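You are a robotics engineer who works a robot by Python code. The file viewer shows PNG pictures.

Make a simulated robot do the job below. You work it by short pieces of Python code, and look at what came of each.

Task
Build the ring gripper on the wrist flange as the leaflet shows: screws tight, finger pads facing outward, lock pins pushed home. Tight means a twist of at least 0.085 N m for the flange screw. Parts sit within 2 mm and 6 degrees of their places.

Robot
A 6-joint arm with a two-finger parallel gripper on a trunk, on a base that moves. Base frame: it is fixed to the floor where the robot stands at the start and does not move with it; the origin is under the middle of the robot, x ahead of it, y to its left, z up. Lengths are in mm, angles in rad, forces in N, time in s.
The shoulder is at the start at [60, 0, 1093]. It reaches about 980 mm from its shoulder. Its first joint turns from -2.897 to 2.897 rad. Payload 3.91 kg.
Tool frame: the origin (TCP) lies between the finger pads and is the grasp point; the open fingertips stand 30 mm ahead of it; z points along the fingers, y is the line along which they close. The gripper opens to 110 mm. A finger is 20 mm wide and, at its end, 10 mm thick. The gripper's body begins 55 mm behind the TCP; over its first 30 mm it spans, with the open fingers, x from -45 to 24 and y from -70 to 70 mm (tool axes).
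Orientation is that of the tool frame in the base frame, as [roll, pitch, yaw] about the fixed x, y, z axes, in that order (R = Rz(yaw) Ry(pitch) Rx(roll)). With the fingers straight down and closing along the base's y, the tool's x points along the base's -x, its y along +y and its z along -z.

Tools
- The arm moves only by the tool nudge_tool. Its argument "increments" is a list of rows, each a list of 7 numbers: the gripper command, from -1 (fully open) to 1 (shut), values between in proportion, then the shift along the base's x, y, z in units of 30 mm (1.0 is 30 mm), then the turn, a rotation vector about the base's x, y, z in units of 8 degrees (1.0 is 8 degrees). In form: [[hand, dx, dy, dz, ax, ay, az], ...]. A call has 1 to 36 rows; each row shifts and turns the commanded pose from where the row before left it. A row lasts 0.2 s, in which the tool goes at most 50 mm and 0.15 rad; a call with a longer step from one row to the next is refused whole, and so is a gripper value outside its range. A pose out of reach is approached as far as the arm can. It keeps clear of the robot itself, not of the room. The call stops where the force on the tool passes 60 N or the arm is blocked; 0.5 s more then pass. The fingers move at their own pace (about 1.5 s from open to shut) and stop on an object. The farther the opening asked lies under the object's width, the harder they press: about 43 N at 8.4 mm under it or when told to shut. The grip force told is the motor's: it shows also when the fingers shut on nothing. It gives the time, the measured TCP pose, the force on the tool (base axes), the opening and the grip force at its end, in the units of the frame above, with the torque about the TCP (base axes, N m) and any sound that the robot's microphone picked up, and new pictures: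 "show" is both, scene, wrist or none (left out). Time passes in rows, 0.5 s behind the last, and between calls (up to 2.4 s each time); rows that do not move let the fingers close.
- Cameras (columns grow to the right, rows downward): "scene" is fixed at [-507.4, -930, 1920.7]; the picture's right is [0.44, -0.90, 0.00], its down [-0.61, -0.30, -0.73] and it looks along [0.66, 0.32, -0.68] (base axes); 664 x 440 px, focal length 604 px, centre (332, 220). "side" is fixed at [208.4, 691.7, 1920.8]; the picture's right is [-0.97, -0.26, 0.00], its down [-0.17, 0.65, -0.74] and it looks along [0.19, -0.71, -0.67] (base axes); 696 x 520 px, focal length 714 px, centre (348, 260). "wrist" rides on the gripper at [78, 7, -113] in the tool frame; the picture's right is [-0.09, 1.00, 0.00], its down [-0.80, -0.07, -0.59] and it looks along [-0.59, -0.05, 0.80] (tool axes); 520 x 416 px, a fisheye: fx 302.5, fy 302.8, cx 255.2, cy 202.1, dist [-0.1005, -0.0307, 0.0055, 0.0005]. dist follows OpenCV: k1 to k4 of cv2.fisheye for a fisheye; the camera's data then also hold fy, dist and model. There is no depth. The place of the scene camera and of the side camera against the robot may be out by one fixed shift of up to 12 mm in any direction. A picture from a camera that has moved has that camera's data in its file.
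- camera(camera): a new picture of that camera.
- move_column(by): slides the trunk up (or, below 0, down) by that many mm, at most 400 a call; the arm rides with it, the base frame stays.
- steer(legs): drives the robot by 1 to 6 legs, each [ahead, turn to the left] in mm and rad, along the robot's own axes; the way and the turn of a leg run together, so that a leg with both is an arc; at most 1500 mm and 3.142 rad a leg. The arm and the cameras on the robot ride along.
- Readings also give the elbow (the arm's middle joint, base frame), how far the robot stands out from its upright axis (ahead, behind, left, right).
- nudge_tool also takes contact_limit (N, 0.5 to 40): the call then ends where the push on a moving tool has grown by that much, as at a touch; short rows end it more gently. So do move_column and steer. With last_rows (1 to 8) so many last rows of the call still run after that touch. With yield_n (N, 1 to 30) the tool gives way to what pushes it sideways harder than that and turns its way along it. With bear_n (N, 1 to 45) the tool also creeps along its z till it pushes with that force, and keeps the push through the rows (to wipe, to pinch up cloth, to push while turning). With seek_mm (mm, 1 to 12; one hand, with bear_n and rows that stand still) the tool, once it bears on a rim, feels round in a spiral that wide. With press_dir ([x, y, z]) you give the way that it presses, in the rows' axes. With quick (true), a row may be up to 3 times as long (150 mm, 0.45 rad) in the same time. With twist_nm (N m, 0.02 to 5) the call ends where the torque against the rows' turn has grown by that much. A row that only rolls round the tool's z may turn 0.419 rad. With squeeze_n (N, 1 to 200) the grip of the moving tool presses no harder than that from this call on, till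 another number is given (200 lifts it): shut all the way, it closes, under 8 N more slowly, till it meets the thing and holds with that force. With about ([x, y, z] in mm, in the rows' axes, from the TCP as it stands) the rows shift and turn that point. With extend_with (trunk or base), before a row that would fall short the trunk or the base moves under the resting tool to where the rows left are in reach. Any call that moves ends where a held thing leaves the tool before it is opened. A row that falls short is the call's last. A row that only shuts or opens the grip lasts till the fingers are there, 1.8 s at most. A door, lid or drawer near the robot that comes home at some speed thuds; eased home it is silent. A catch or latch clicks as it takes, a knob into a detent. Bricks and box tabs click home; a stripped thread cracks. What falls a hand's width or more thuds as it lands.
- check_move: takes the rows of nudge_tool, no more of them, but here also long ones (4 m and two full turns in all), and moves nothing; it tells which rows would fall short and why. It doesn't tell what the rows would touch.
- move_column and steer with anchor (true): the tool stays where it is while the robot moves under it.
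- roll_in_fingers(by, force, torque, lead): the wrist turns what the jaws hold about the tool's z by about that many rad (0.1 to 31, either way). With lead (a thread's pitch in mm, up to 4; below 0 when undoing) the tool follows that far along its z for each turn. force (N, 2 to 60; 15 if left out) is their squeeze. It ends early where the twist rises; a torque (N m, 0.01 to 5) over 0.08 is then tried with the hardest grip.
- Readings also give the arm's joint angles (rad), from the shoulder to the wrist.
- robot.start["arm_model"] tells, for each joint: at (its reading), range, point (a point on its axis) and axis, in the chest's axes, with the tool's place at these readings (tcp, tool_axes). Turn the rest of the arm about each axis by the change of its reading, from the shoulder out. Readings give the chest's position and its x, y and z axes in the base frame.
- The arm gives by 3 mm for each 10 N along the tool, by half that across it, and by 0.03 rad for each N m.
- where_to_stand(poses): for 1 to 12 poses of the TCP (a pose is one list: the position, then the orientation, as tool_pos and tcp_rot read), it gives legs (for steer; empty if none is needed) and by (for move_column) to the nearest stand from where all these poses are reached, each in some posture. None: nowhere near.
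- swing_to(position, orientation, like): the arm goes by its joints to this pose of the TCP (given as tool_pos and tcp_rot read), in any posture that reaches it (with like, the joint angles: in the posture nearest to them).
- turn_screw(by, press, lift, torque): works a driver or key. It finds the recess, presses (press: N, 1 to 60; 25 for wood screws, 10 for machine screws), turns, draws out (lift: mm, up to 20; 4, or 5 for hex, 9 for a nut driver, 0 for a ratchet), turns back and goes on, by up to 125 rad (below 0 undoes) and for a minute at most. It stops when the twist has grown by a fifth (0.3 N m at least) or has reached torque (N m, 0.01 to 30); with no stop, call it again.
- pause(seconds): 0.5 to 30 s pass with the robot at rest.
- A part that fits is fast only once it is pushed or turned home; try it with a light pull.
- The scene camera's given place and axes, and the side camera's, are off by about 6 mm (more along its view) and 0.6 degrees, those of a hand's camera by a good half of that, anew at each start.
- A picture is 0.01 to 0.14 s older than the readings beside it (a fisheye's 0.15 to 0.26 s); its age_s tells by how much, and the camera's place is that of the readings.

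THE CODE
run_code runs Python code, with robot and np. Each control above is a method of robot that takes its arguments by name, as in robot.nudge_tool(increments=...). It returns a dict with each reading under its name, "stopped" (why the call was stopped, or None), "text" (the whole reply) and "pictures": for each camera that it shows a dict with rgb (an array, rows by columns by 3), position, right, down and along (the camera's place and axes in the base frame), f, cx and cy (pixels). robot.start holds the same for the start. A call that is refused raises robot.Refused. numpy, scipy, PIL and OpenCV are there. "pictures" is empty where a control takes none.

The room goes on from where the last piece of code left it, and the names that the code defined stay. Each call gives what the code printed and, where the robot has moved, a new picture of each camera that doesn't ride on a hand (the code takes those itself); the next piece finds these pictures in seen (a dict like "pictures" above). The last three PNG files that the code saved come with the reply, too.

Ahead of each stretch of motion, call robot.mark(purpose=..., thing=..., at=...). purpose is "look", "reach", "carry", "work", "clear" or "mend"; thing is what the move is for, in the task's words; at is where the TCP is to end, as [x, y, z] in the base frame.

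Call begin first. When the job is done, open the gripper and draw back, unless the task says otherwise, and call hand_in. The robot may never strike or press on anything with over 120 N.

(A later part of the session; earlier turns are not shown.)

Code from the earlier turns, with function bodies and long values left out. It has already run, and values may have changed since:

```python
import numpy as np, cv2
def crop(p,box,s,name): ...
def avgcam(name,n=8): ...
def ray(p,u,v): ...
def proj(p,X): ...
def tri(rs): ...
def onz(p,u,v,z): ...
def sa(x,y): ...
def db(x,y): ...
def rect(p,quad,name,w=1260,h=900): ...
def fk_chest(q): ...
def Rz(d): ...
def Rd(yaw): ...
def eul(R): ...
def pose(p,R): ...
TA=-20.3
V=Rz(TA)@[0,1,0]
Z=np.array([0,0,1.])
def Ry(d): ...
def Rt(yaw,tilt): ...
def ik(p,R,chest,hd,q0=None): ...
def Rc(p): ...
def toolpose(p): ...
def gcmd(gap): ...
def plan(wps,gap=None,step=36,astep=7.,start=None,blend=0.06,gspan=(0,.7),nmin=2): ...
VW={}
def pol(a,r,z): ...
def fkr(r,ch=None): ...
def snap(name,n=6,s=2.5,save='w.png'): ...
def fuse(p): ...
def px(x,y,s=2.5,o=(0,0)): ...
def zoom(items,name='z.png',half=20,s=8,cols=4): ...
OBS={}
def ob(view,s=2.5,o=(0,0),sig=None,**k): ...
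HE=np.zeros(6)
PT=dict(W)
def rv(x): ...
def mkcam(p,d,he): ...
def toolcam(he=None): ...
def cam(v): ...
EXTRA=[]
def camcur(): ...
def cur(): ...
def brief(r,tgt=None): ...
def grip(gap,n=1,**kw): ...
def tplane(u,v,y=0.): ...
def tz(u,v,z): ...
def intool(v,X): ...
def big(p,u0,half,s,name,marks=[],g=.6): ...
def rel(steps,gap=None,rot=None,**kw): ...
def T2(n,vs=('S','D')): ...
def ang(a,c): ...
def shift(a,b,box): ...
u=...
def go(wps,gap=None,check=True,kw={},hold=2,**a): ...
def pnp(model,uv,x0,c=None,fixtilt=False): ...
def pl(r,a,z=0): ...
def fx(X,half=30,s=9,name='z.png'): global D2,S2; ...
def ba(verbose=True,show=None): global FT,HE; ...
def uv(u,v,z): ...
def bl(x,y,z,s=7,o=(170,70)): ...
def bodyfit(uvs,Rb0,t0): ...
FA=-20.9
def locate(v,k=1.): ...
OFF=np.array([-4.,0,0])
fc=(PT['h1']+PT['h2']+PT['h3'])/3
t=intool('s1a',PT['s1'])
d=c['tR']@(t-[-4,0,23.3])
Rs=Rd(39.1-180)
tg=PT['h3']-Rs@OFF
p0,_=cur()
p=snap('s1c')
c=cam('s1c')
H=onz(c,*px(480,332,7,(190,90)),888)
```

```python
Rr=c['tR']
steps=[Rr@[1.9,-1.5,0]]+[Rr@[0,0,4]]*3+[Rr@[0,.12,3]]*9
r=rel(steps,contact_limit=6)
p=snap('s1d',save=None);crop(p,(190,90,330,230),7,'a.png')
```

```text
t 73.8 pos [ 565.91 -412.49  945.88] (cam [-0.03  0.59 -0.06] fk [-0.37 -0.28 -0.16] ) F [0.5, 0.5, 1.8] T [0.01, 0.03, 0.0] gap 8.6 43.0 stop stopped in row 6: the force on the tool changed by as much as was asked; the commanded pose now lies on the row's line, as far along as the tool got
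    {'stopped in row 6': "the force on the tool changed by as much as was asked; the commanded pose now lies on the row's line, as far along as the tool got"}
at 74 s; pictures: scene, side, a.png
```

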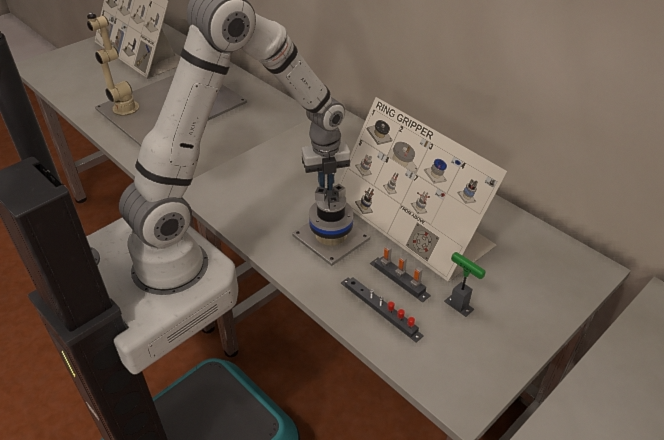

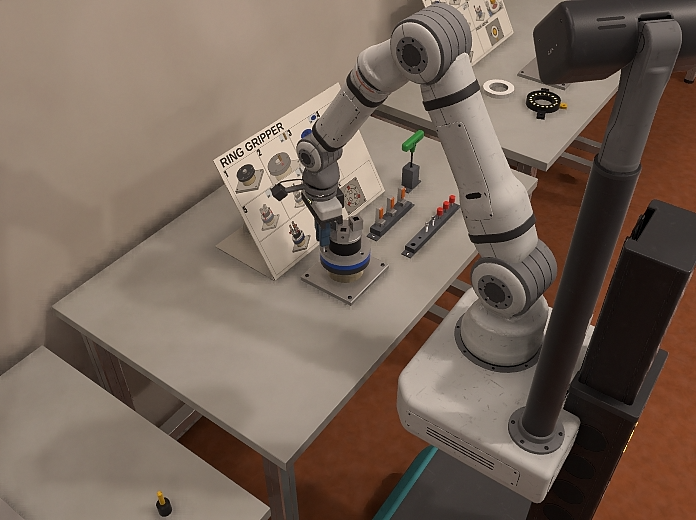

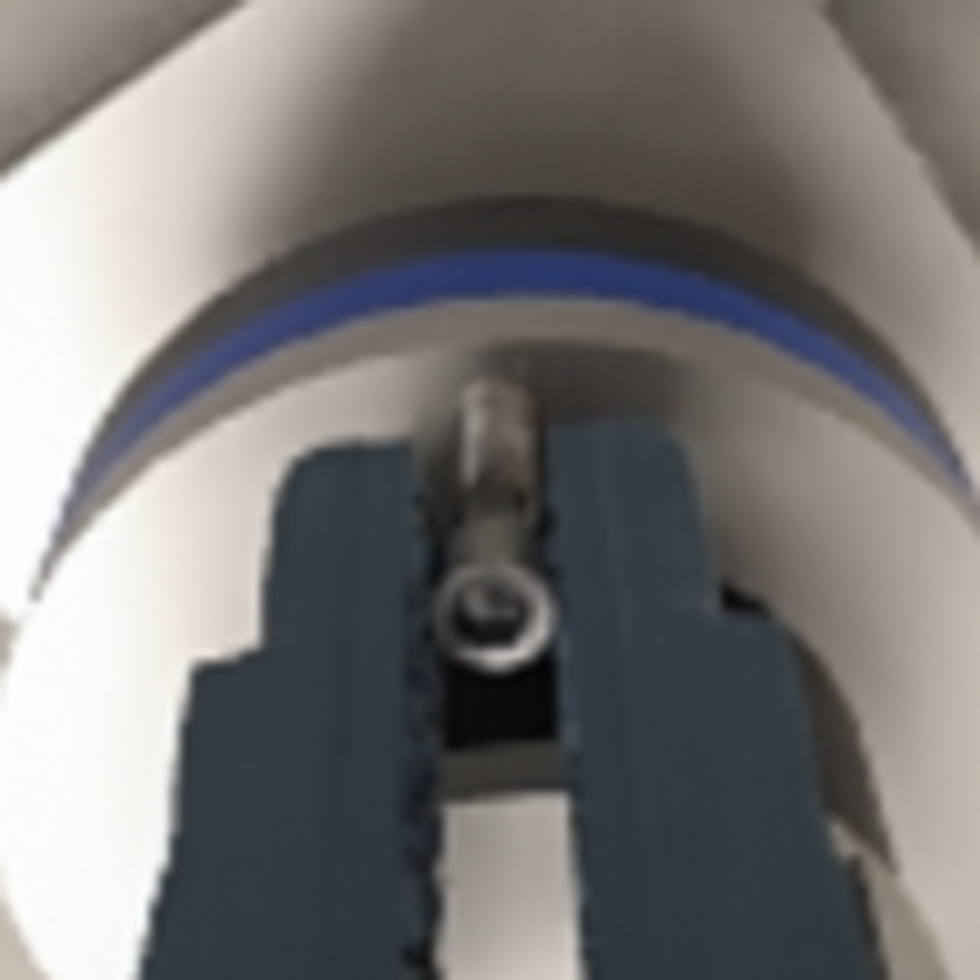

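```python
def warp_patch(c,X,half=9,res=.3,n=Z):
    a=np.cross(n,[1,0,0]);a/=np.linalg.norm(a);b=np.cross(a,n)
    g=np.arange(-half,half+1e-6,res);A,B=np.meshgrid(g,g);P=np.array(X)+A.reshape(-1,1)*b+B.reshape(-1,1)*a
    q=proj(c,P).reshape(len(g),len(g),2).astype(np.float32)
    return cv2.remap(c['rgb'],q[...,0],q[...,1],cv2.INTER_CUBIC),P.reshape(len(g),len(g),3),q
def bolt(c,X):
    im,P,q=warp_patch(c,X,9,.3)
    if q[...,0].min()<2 or q[...,1].min()<2 or q[...,0].max()>517 or q[...,1].max()>413: return None
    g=cv2.GaussianBlur(im.astype(np.float32).mean(2),(0,0),1.);gx=cv2.Sobel(g,cv2.CV_32F,1,0)/8;gy=cv2.Sobel(g,cv2.CV_32F,0,1)/8
    t=np.linspace(0,2*np.pi,40,endpoint=False);best=(0,)
    for rr in (14.5,15.5,16.5,17.5):
        for x in np.arange(18,43,.5):
            ys=np.arange(18,43,.5);mx=np.tile(x+rr*np.cos(t),(len(ys),1)).astype(np.float32);my=(ys[:,None]+rr*np.sin(t)).astype(np.float32)
            e=cv2.remap(gx,mx,my,1)*np.cos(t)+cv2.remap(gy,mx,my,1)*np.sin(t);s=np.sqrt(np.maximum(e,0)).mean(1);k=s.argmax()
            if s[k]>best[0]: best=(s[k],x,ys[k],np.mean(e[k]>1.5),rr)
    if len(best)==1 or best[3]<.85: return None
    return cv2.remap(q,np.float32([[best[1]]]),np.float32([[best[2]]]),1)[0,0]
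def autoloc(v,k=1.):
    c=mkcam(VW[v],np.zeros(6),HE)
    for n in('b1','b2','b3','b4'):
        u=bolt(c,PT[n])
        if u is not None: OBS[(v,n)]=(float(u[0]),float(u[1]),.35)
    return locate(v,k)
for v in ('s1c','b5','a5'):
    print(v,[(n,None if (u:=bolt(cam(v),PT[n])) is None else (u-OBS.get((v,n),(0,0))[:2]).round(2).tolist()) for n in('b1','b2','b3','b4')])
c=autoloc('s1d');print(intool('s1d',H),'tip',tz(*px(497,372,7,(190,90)),57.9)-[3,0,0])
```

```text
s1c [('b1', [0.37, 0.18]), ('b2', None), ('b3', [0.21, 0.55]), ('b4', [-0.19, 0.26])]
b5 [('b1', [0.39, 0.22]), ('b2', [0.08, 0.18]), ('b3', None), ('b4', None)]
a5 [('b1', [0.29, 0.43]), ('b2', None), ('b3', [0.03, 0.19]), ('b4', None)]
locate s1d [ 0.61 -0.53 -0.16 -0.   -0.04  0.05] {'b1': 0.2, 'b3': 0.3, 'b4': 0.2}
[-5.94  0.24 57.73] tip [-2.39  1.1  57.9 ]
at 74 s; pictures: none, as the robot has not moved
```

```python
def align(a,b):
    a=np.array(a)/np.linalg.norm(a);b=np.array(b)/np.linalg.norm(b);v=np.cross(a,b);s=np.linalg.norm(v)
    return np.degrees(np.arctan2(s,a@b))*v/max(s,1e-9)
tip=np.array([-2.4,1.1,57.9]);head=np.array([-3.3,-.3,23.7]);Rr=c['tR']
w=align(Rr@(tip-head),-Z+Rr@[-.012,0,0]);R2=rv(w)@Rr
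d=(H+[0,0,1.])-R2@tip-c['tp'];print(w,d)
r=rel([d/2+[0,0,.7],d/2,[0,0,0],[0,0,0]],rot=[w/2,w/2,[0,0,0],[0,0,0]])
p=snap('s1e',save=None);crop(p,(190,90,330,230),7,'a.png');c=autoloc('s1e');print(intool('s1e',H)-tip)
```

```text
[ 0.53  3.21 -0.03] [-0.04 -2.12  1.04]
t 74.9 pos [ 566.09 -415.73  947.67] (cam [0.7  0.02 0.55] fk [-0.12 -0.16 -0.07] ) F [1.1, 0.0, 0.5] T [-0.02, 0.02, 0.0] gap 8.6 42.3 stop None
    {'mean force': [0.19, 0.07, -0.43]}
locate s1e [ 0.58  0.33 -0.48  0.07 -0.06  0.01] {'b1': 0.1, 'b3': 0.3, 'b4': 0.1}
[ 0.22 -0.23  1.45]
at 75 s; pictures: scene, side, a.png
```

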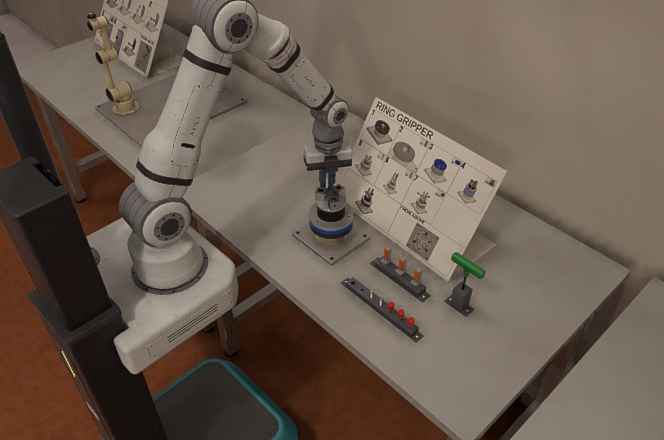

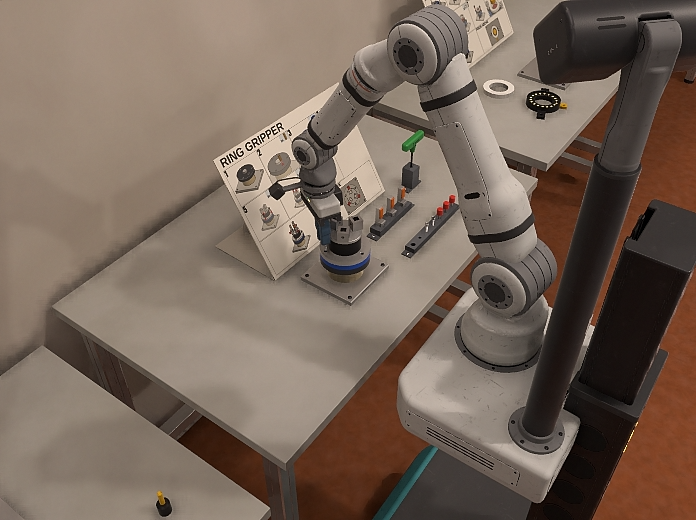

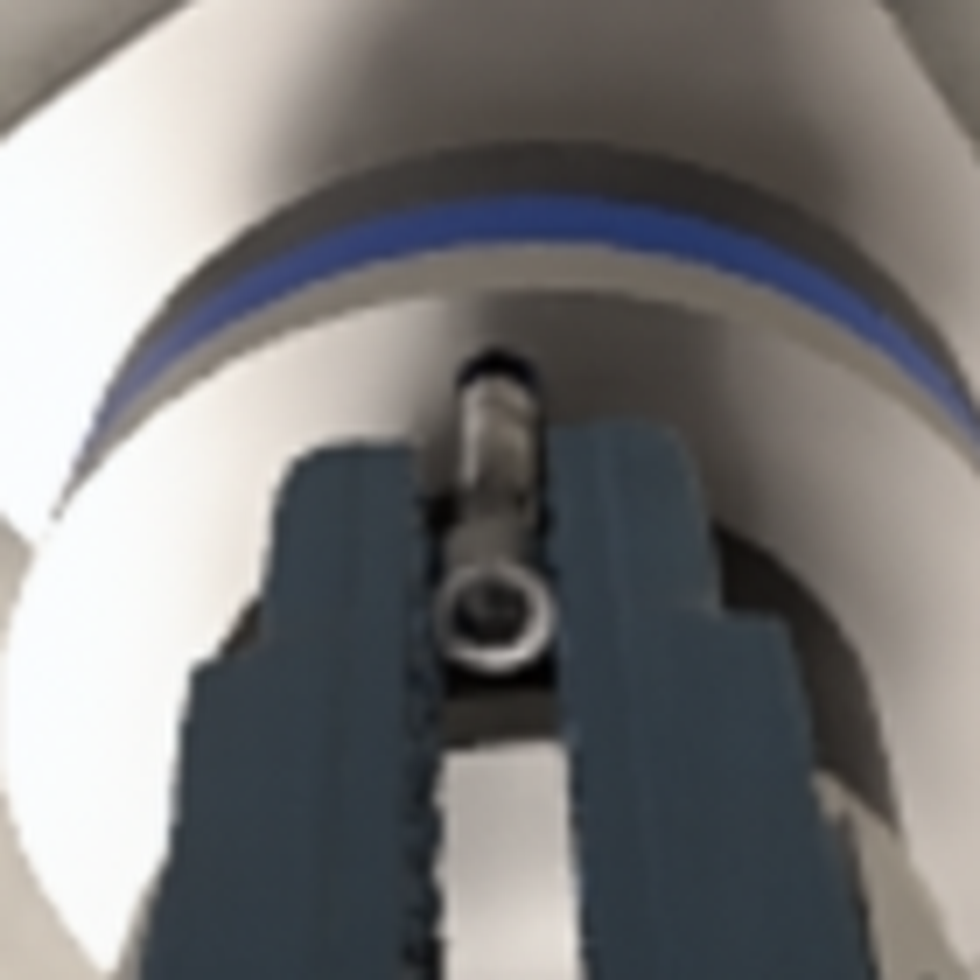

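```python
r=rel([[0,0,-2]]*2+[[0,0,-3]]*9,contact_limit=6)
p=snap('s1f',save=None);crop(p,(190,90,330,230),7,'a.png');c=autoloc('s1f');print(c['tp']+c['tR']@tip-H,c['tp']+c['tR']@head-H)
```

```text
t 77.8 pos [ 564.99 -416.1   919.15] (cam [ 0.76 -0.54 -0.84] fk [-0.67 -0.05 -0.21] ) F [-1.6, 2.9, 0.5] T [0.07, 0.01, -0.01] gap 8.3 43.1 stop stopped in row 11: the force on the tool changed by as much as was asked; the commanded pose now lies on the row's line, as far along as the tool got
    {'stopped in row 11': "the force on the tool changed by as much as was asked; the commanded pose now lies on the row's line, as far along as the tool got"}
locate s1f [ 0.81 -0.02 -0.16  0.01 -0.05  0.  ] {'b1': 0.0, 'b3': 0.1, 'b4': 0.1}
[ -0.91  -1.06 -26.74] [-0.46 -0.74  7.49]
at 78 s; pictures: scene, side, a.png
```

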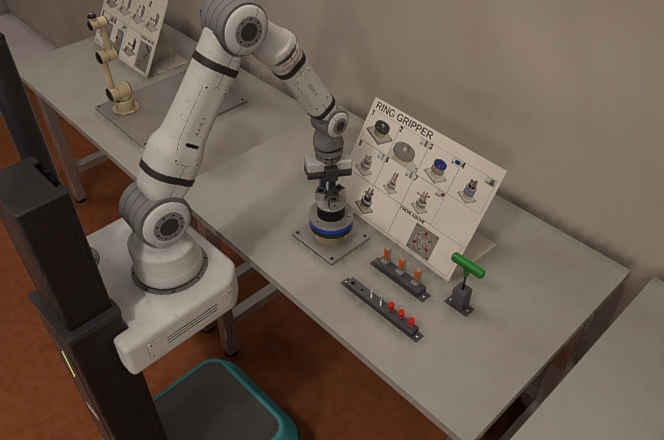

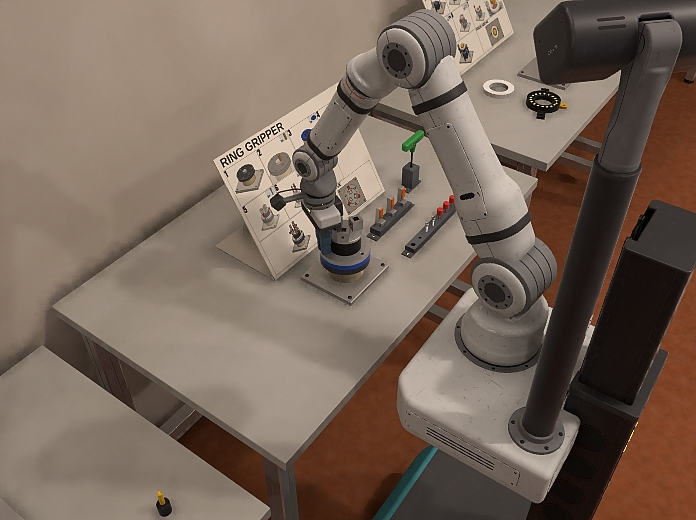

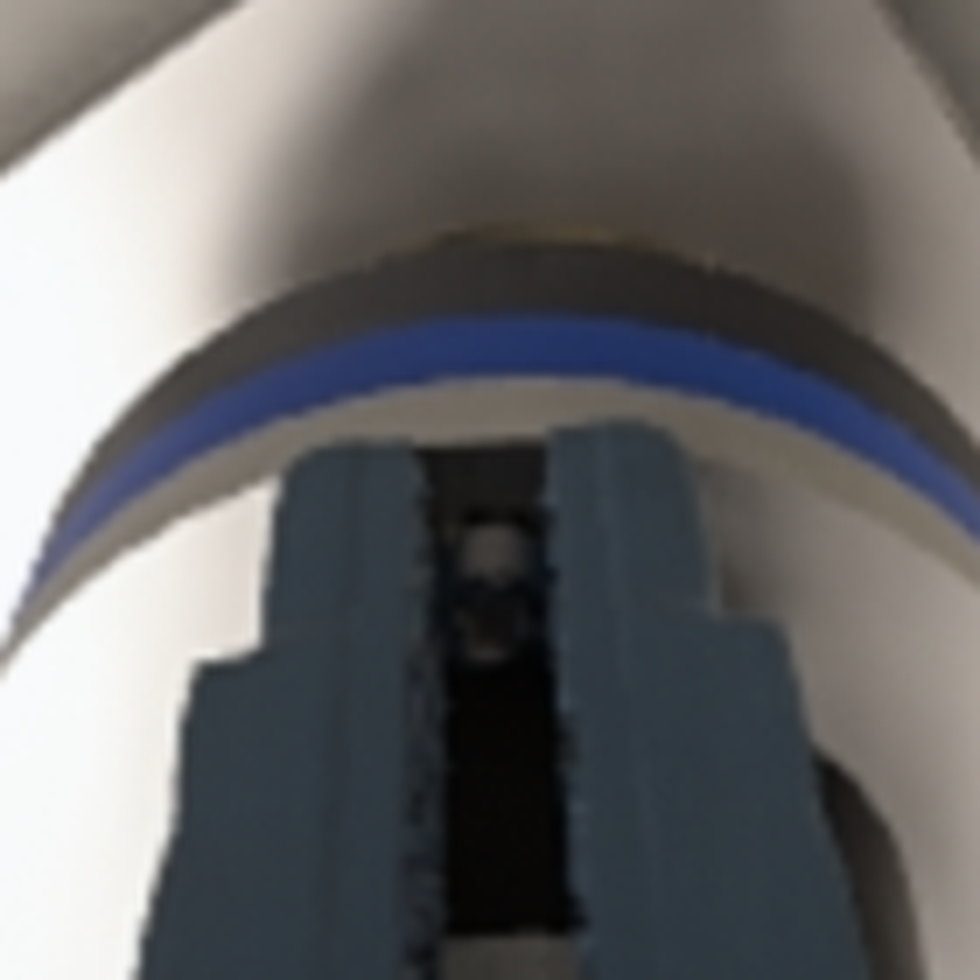

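```python
HB={3:H}
robot.mark(purpose='clear',thing='flange screw',at=[571,-411,1000])
r=grip(19)
p=snap('s1g',save=None);big(p,np.array([260,170]),30,12,'b.png',g=.55)
p0,_=cur();e3=Rz(39.1)@[1,0,0]
OFF=np.array([-5.5,0,0]);Rs=Rd(-88)
tg=PT['s2']-Rs@OFF;tg[2]=882
robot.mark(purpose='reach',thing='flange screw',at=[tg[0],tg[1],862])
r=go([(p0+3*e3+[0,0,20],None),(p0+8*e3+[0,0,88],None),(np.array([470,-520,1008]),Rd(-115)),(tg+[0,0,28],Rs),(tg,Rs)],gap=19,astep=8)
p=snap('s2a');crop(p,(190,90,330,230),7,'a.png')
```

```text
t 78.6 pos [ 566.25 -416.42  919.82] (cam [ 0.42 -0.32 -0.21] fk [ 0.63 -0.09 -0.47] ) F [0.2, -0.3, -0.2] T [0.0, -0.01, 0.02] gap 18.6 0.1 stop None
    {'mean force': [-0.98, 1.24, 0.11]}
t 82.1 pos [ 369.37 -617.79  879.11] (cam [0.53 0.49 0.13] fk [-0.26 -0.17  0.08] ) F [0.4, 0.8, 0.5] T [0.0, -0.01, 0.0] gap 18.6 0.3 stop None
   err [-2.86  1.52 -2.89] [ 0.19 -0.13 -0.  ] q [0.764, 0.583, 0.0, 2.131, 0.007, 0.429, 0.426] chest [114.6, -205.7, 1092.0]
    {'mean force': [-0.14, 0.02, -0.37]}
at 82 s; pictures: scene, side, b.png, w.png, a.png
```

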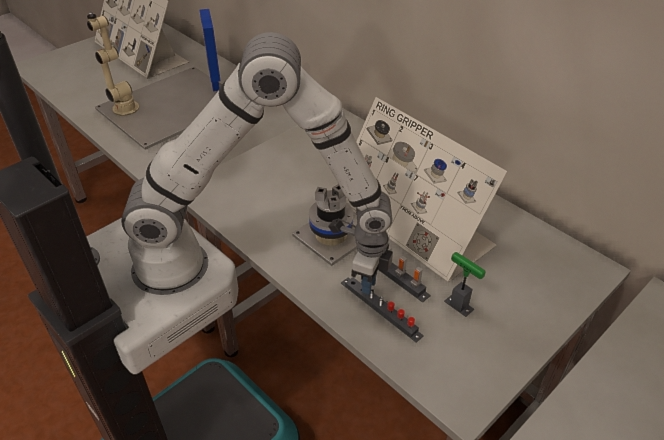

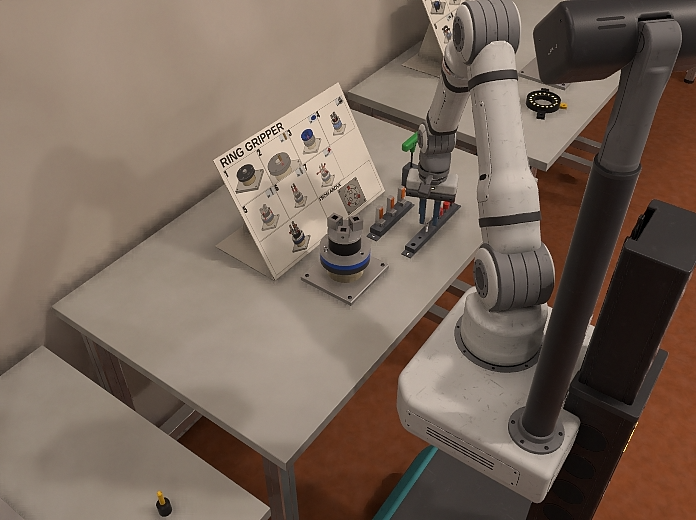

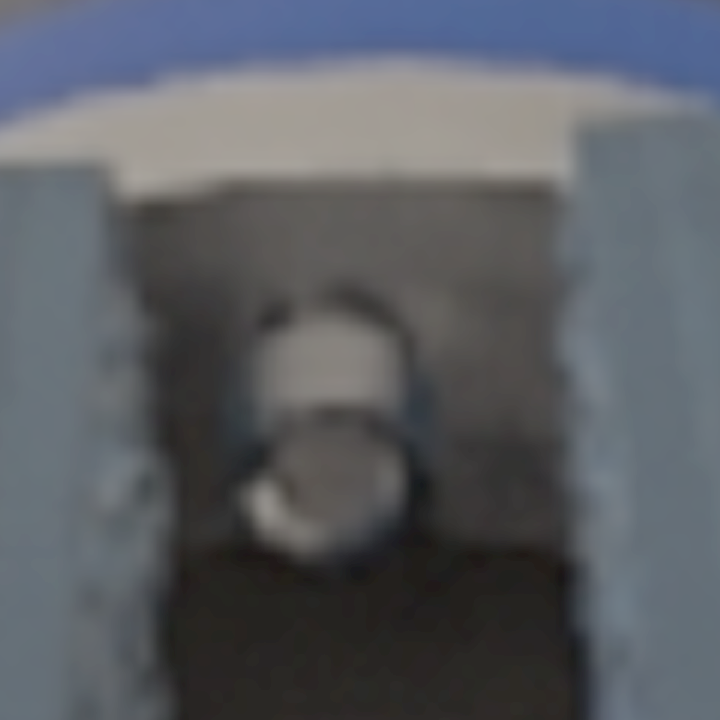

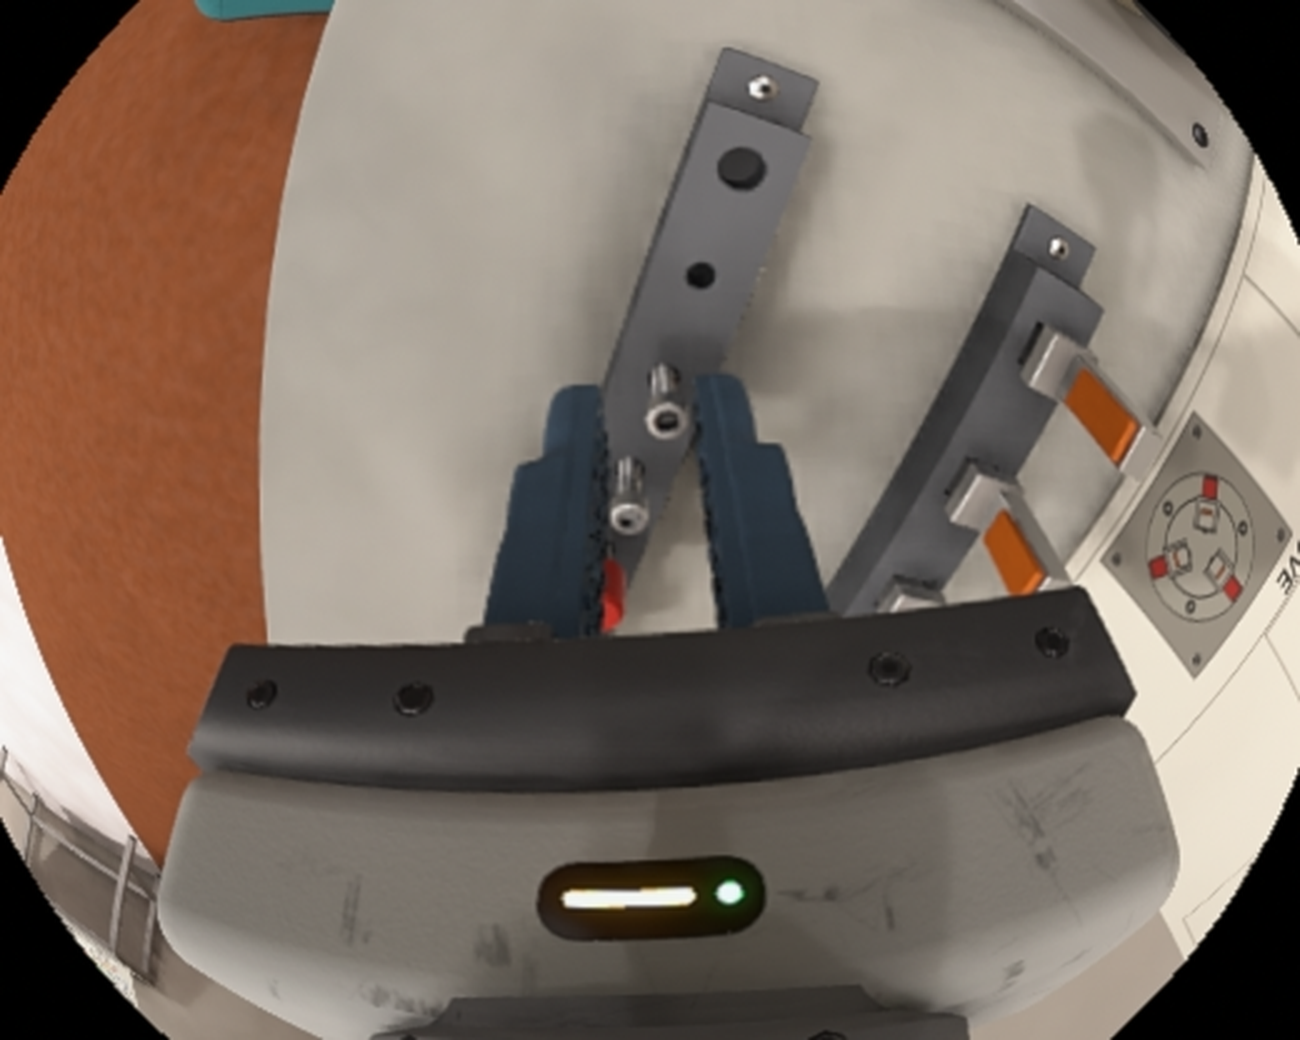

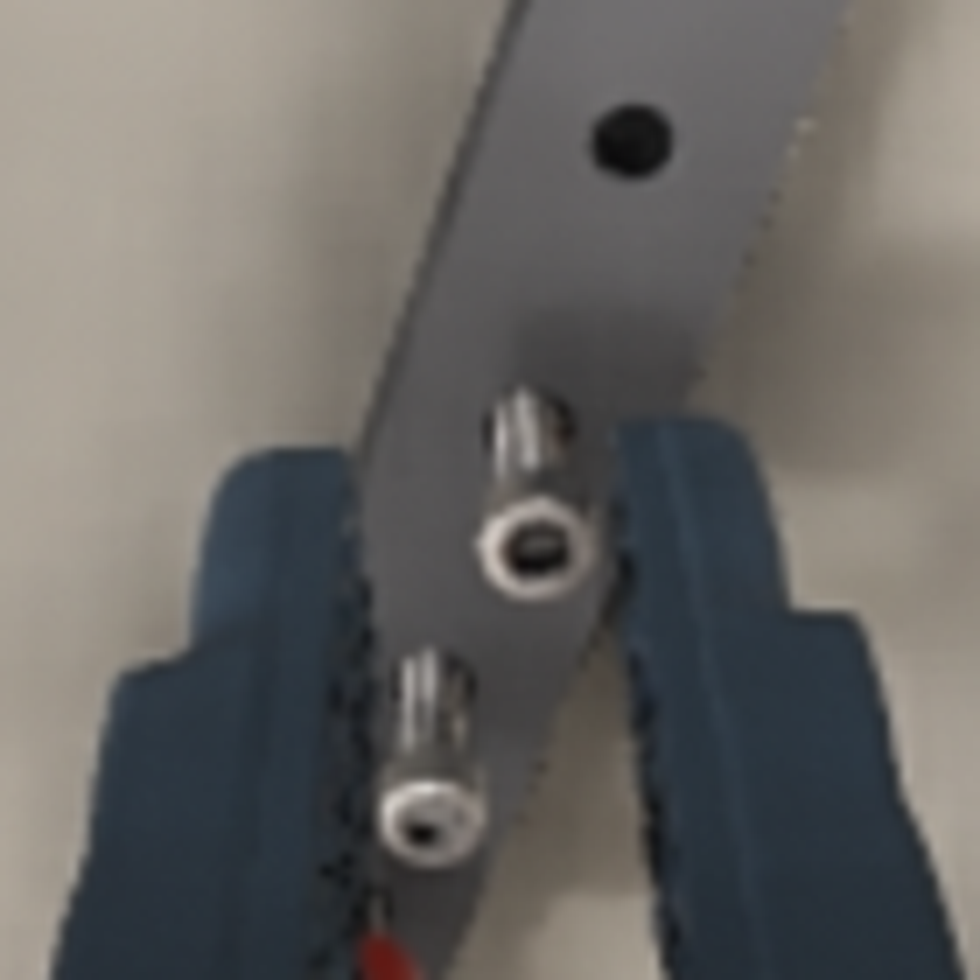

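```python
ob('s2a',7,(190,90),s2=(535,549),s3=(432,822));ob('s2a',r1=(762,88),r2=(1058,247),b3=(1200,135),BL=(1195,432),BR=(1116,559),TR=(1196,659),TL=(1280,535))
c=locate('s2a');t=intool('s2a',onz(c,*OBS[('s2a','s2')][:2],838.45));d=c['tR']@(t-[-5.3,0,23.3]);print(t,d)
d=d-0.4*np.array([2.86,-1.52,2.89])
r=rel([d*[1,1,.25],d*[0,0,.45],d*[0,0,.3],[0,0,0]])
p=snap('s2b',save=None);crop(p,(190,90,330,230),7,'a.png')
print(intool('s2b',PT['s2']))
```

```text
locate s2a [-0.56  0.79 -0.07 -0.02 -0.06  0.02] {'s2': 0.1, 's3': 0.6, 'r1': 0.2, 'r2': 0.6, 'b3': 0.3, 'BL': 0.6, 'BR': 0.0, 'TR': 0.5, 'TL': 0.4}
[-7.99  3.25 40.58] [  3.4   -2.52 -17.28]
t 83.2 pos [ 373.21 -619.77  861.28] (cam [0.95 0.41 0.31] fk [-0.74 -0.08 -0.12] ) F [1.1, -0.2, -1.2] T [0.01, 0.0, 0.03] gap 18.6 0.0 stop None
[-5.09 -0.99 22.81]
at 83 s; pictures: scene, side, a.png
```

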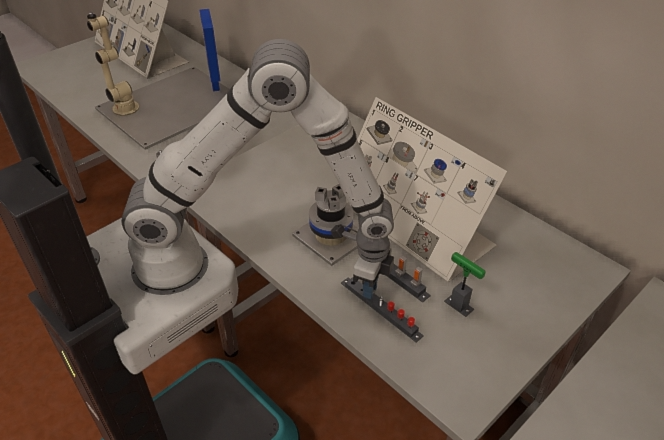

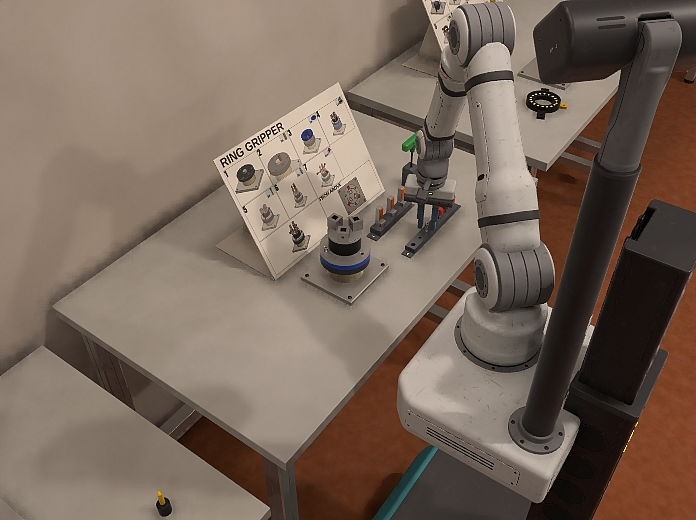

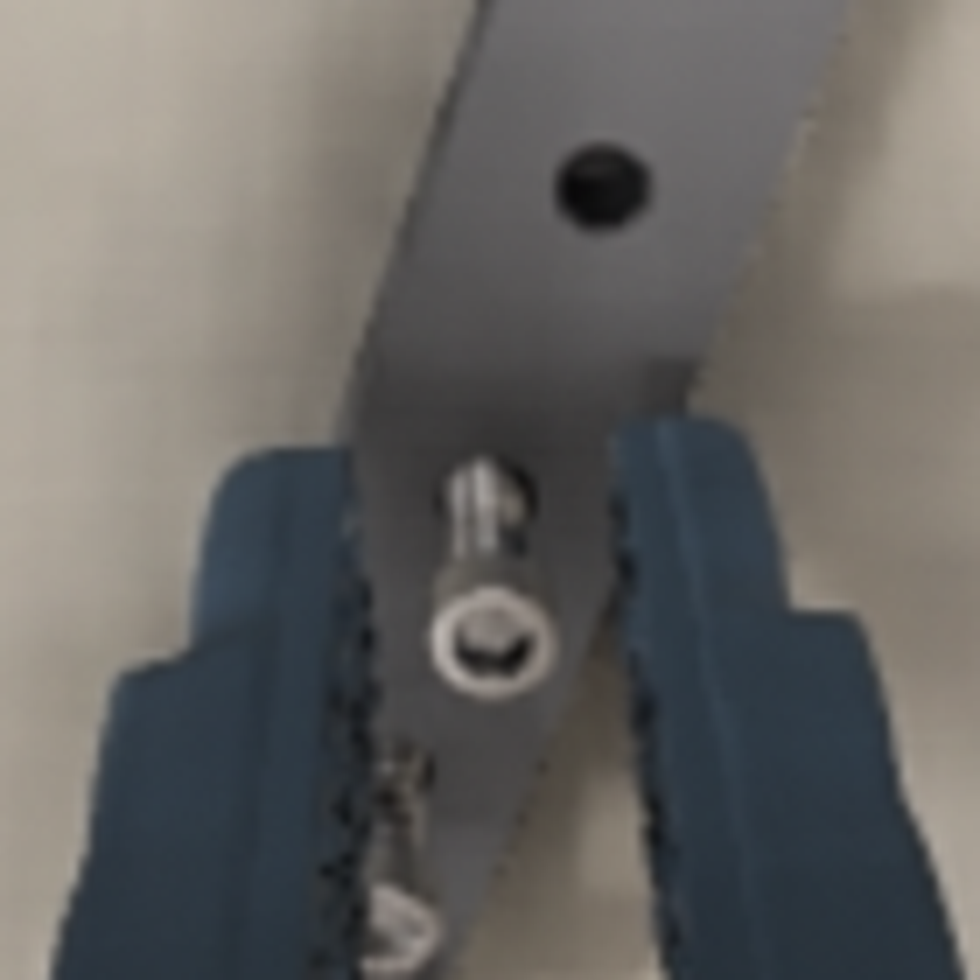

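```python
r=grip(0)
Rs=Rd(FA);e1=Rz(159.1)@[1,0,0]
HB[1]=PT['h1']+[0,.4,22.4];HB[2]=PT['h2']+[.2,.4,22.4]
tg=HB[1]-Rs@[-5,0,57]+6*Z
robot.mark(purpose='carry',thing='flange screw',at=[tg[0],tg[1],920])
p0,_=cur()
r=go([(p0+[0,0,35],None),(tg+30*e1-55*V+20*Z,Rd(-35)),(tg+6*e1+18*Z,Rs),(tg,Rs)],step=28)
def view(v,X=None):
    p=snap(v,save=None);crop(p,(190,90,330,230),7,'a.png');c=autoloc(v)
    if X is not None: print('target in tool',intool(v,X),'crop px',((proj(c,X)[0]+.5-[190,90])*7).round())
    return c
c=view('s2c',HB[1])
```

```text
t 84.0 pos [ 373.82 -619.69  861.  ] (cam [0.72 0.43 0.19] fk [-0.3  -0.12  0.02] ) F [-0.1, -0.8, -0.8] T [0.02, 0.02, 0.01] gap 8.1 43.1 stop None
    {'mean force': [0.07, 0.09, 0.42]}
t 87.3 pos [ 477.91 -427.68  952.13] (cam [-0.84  0.25  0.06] fk [0.15 0.47 0.07] ) F [0.4, 0.9, 0.0] T [-0.03, 0.0, 0.03] gap 8.1 43.1 stop None
   err [-0.12  0.34  1.1 ] [ 0.24  0.17 -0.08] q [0.241, 0.304, 0.0, 2.332, 0.003, 0.51, -0.218] chest [114.5, -205.6, 1092.1]
    {'mean force': [0.07, -0.02, 0.16]}
locate s2c [-0.08  0.22 -0.1   0.01  0.01  0.03] {'b1': 0.1, 'b2': 0.1}
target in tool [-5.69 -0.63 63.98] crop px [483. 406.]
at 87 s; pictures: scene, side, a.png
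```

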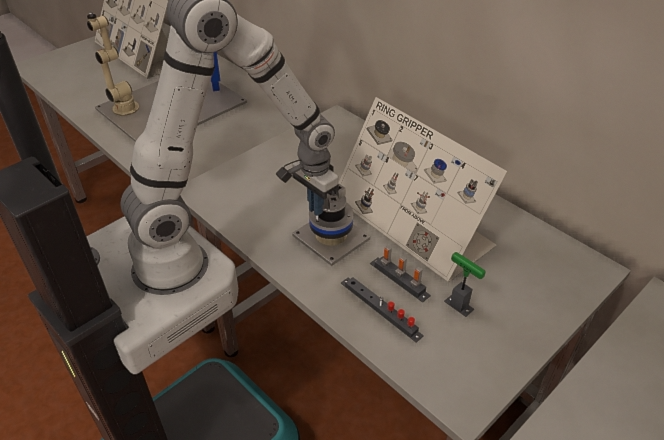

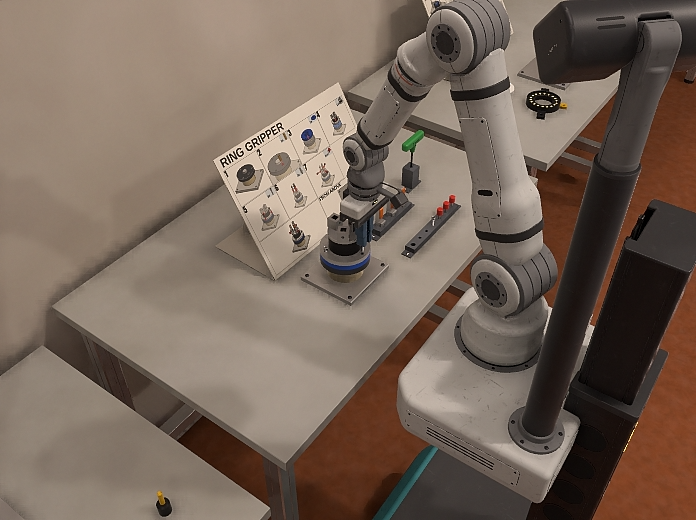

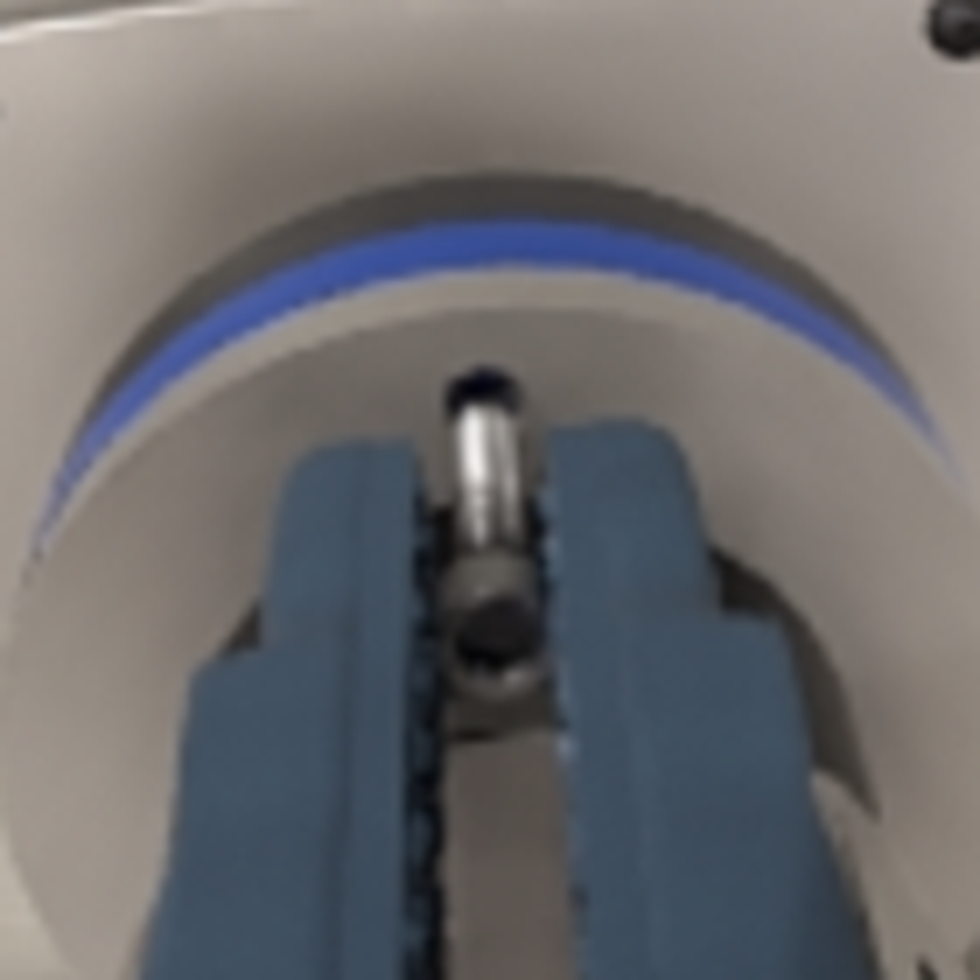

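```python
def c7(x,y): return px(x,y,7,(190,90))
tip=tz(*c7(488,403),56.8)-[3,0,0];head=tz(*c7(494,640),22.6);HB[1]=onz(c,*c7(483,404),888)
d=HB[1]-(c['tp']+c['tR']@tip);print(tip,head,HB[1],d)
assert np.abs(d[:2]).max()<3
r=rel([[d[0],d[1],-2]]+[[0,0,-2.5]]*3+[[0,0,-3]]*8,contact_limit=6)
c=view('s2d',HB[1]);print(c['tp']+c['tR']@tip-HB[1])
```

```text
[-4.89  0.06 56.8 ] [-5.21 -0.3  22.6 ] [ 482.55 -429.72  888.  ] [ 0.32 -0.82 -7.21]
t 90.2 pos [ 478.25 -428.83  920.2 ] (cam [0.53 0.99 0.5 ] fk [ 0.42 -0.43 -0.3 ] ) F [0.1, 1.5, -0.5] T [0.04, 0.01, 0.0] gap 8.1 43.2 stop None
locate s2d [ 0.07 -0.11 -0.02 -0.01 -0.    0.02] {'b1': 0.0, 'b2': 0.1}
target in tool [-4.24  0.81 32.18] crop px [505. 564.]
[  0.32  -0.95 -24.62]
at 90 s; pictures: scene, side, a.png
```

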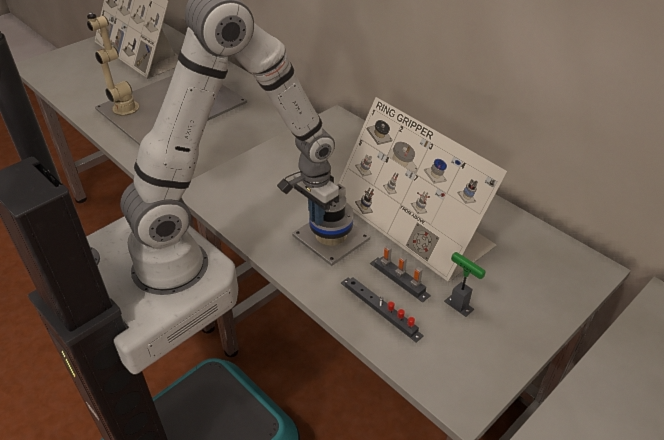

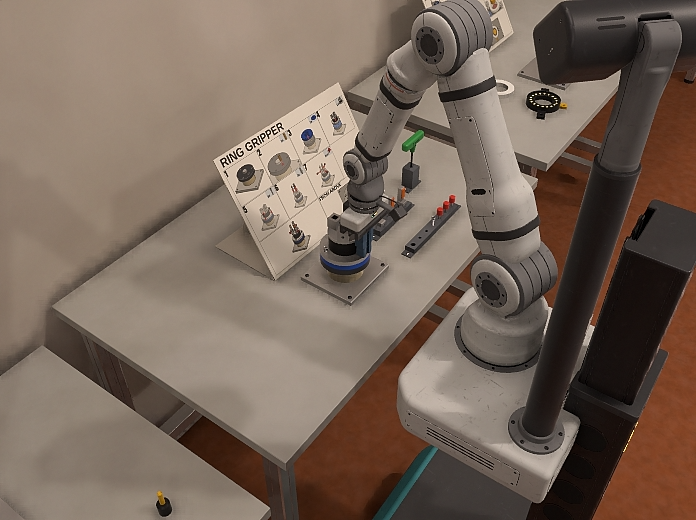

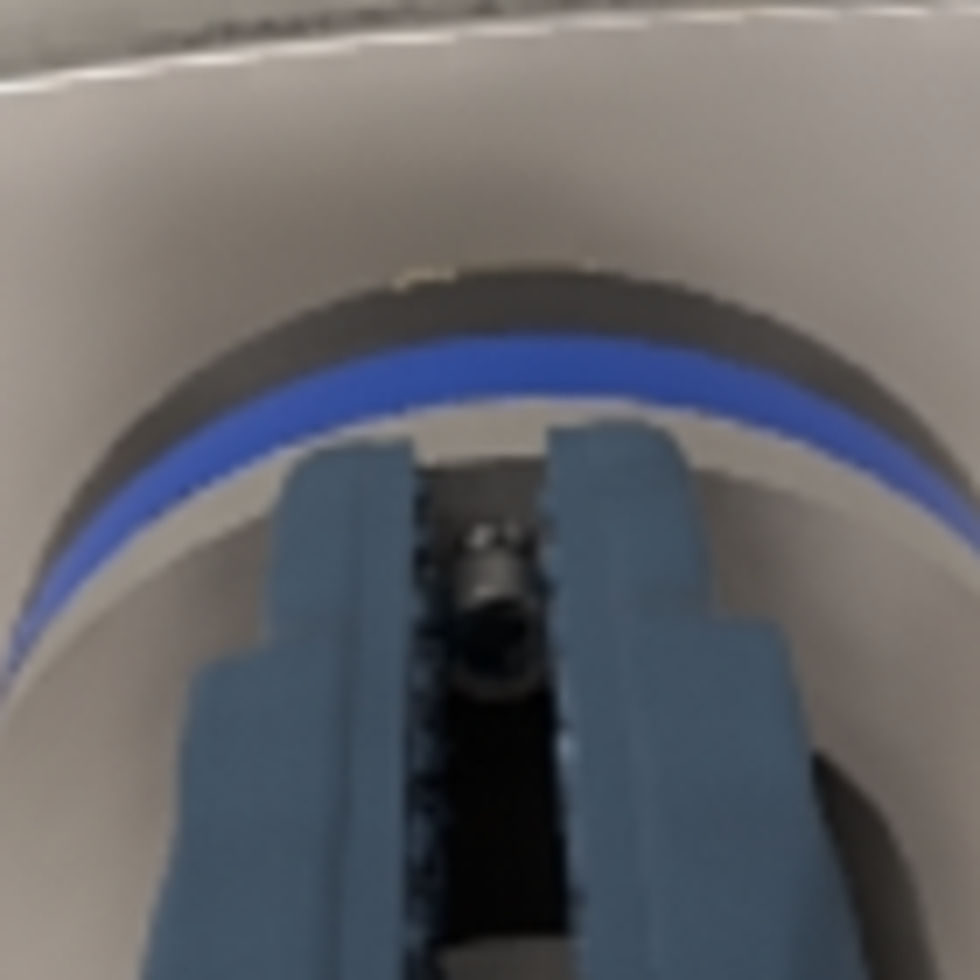

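```python
robot.mark(purpose='clear',thing='flange screw',at=[460,-425,940])
r=grip(19)
p=snap('s2g',save=None);big(p,np.array([260,170]),30,12,'b.png',g=.55)
p0,_=cur()
Rs=Rd(TA+90);tg=PT['s3']-Rs@[-5,0,0];tg[2]=876
robot.mark(purpose='reach',thing='flange screw',at=[tg[0],tg[1],861])
r=go([(p0+2*e1+[0,0,16],None),(p0+25*e1-25*V+[0,0,24],Rd(-8)),(tg+[4,10,24],Rs),(tg,Rs)],gap=19,astep=8)
p=snap('s3a');crop(p,(190,90,330,230),7,'a.png');print(intool('s3a',PT['s3']))
```

```text
t 91.0 pos [ 479.19 -429.88  918.68] (cam [-0.19 -0.19 -0.65] fk [0.28 0.01 0.53] ) F [0.6, 0.1, -0.9] T [0.0, 0.0, -0.01] gap 19.2 0.0 stop None
    {'mean force': [-0.31, 0.26, -0.08]}
t 94.6 pos [ 360.08 -656.97  876.37] (cam [-0.44 -0.27  0.02] fk [-0.07  0.6   0.06] ) F [0.6, 0.1, -0.2] T [0.0, 0.01, -0.02] gap 19.2 0.0 stop None
   err [-0.09  0.29  0.37] [-0.19  0.23  0.24] q [0.815, 0.632, 0.0, 2.032, -0.01, 0.478, -2.367] chest [114.6, -205.5, 1092.1]
    {'mean force': [0.33, -0.31, 0.11]}
[-4.93 -0.31 37.89]
at 95 s; pictures: scene, side, b.png, w.png, a.png
```

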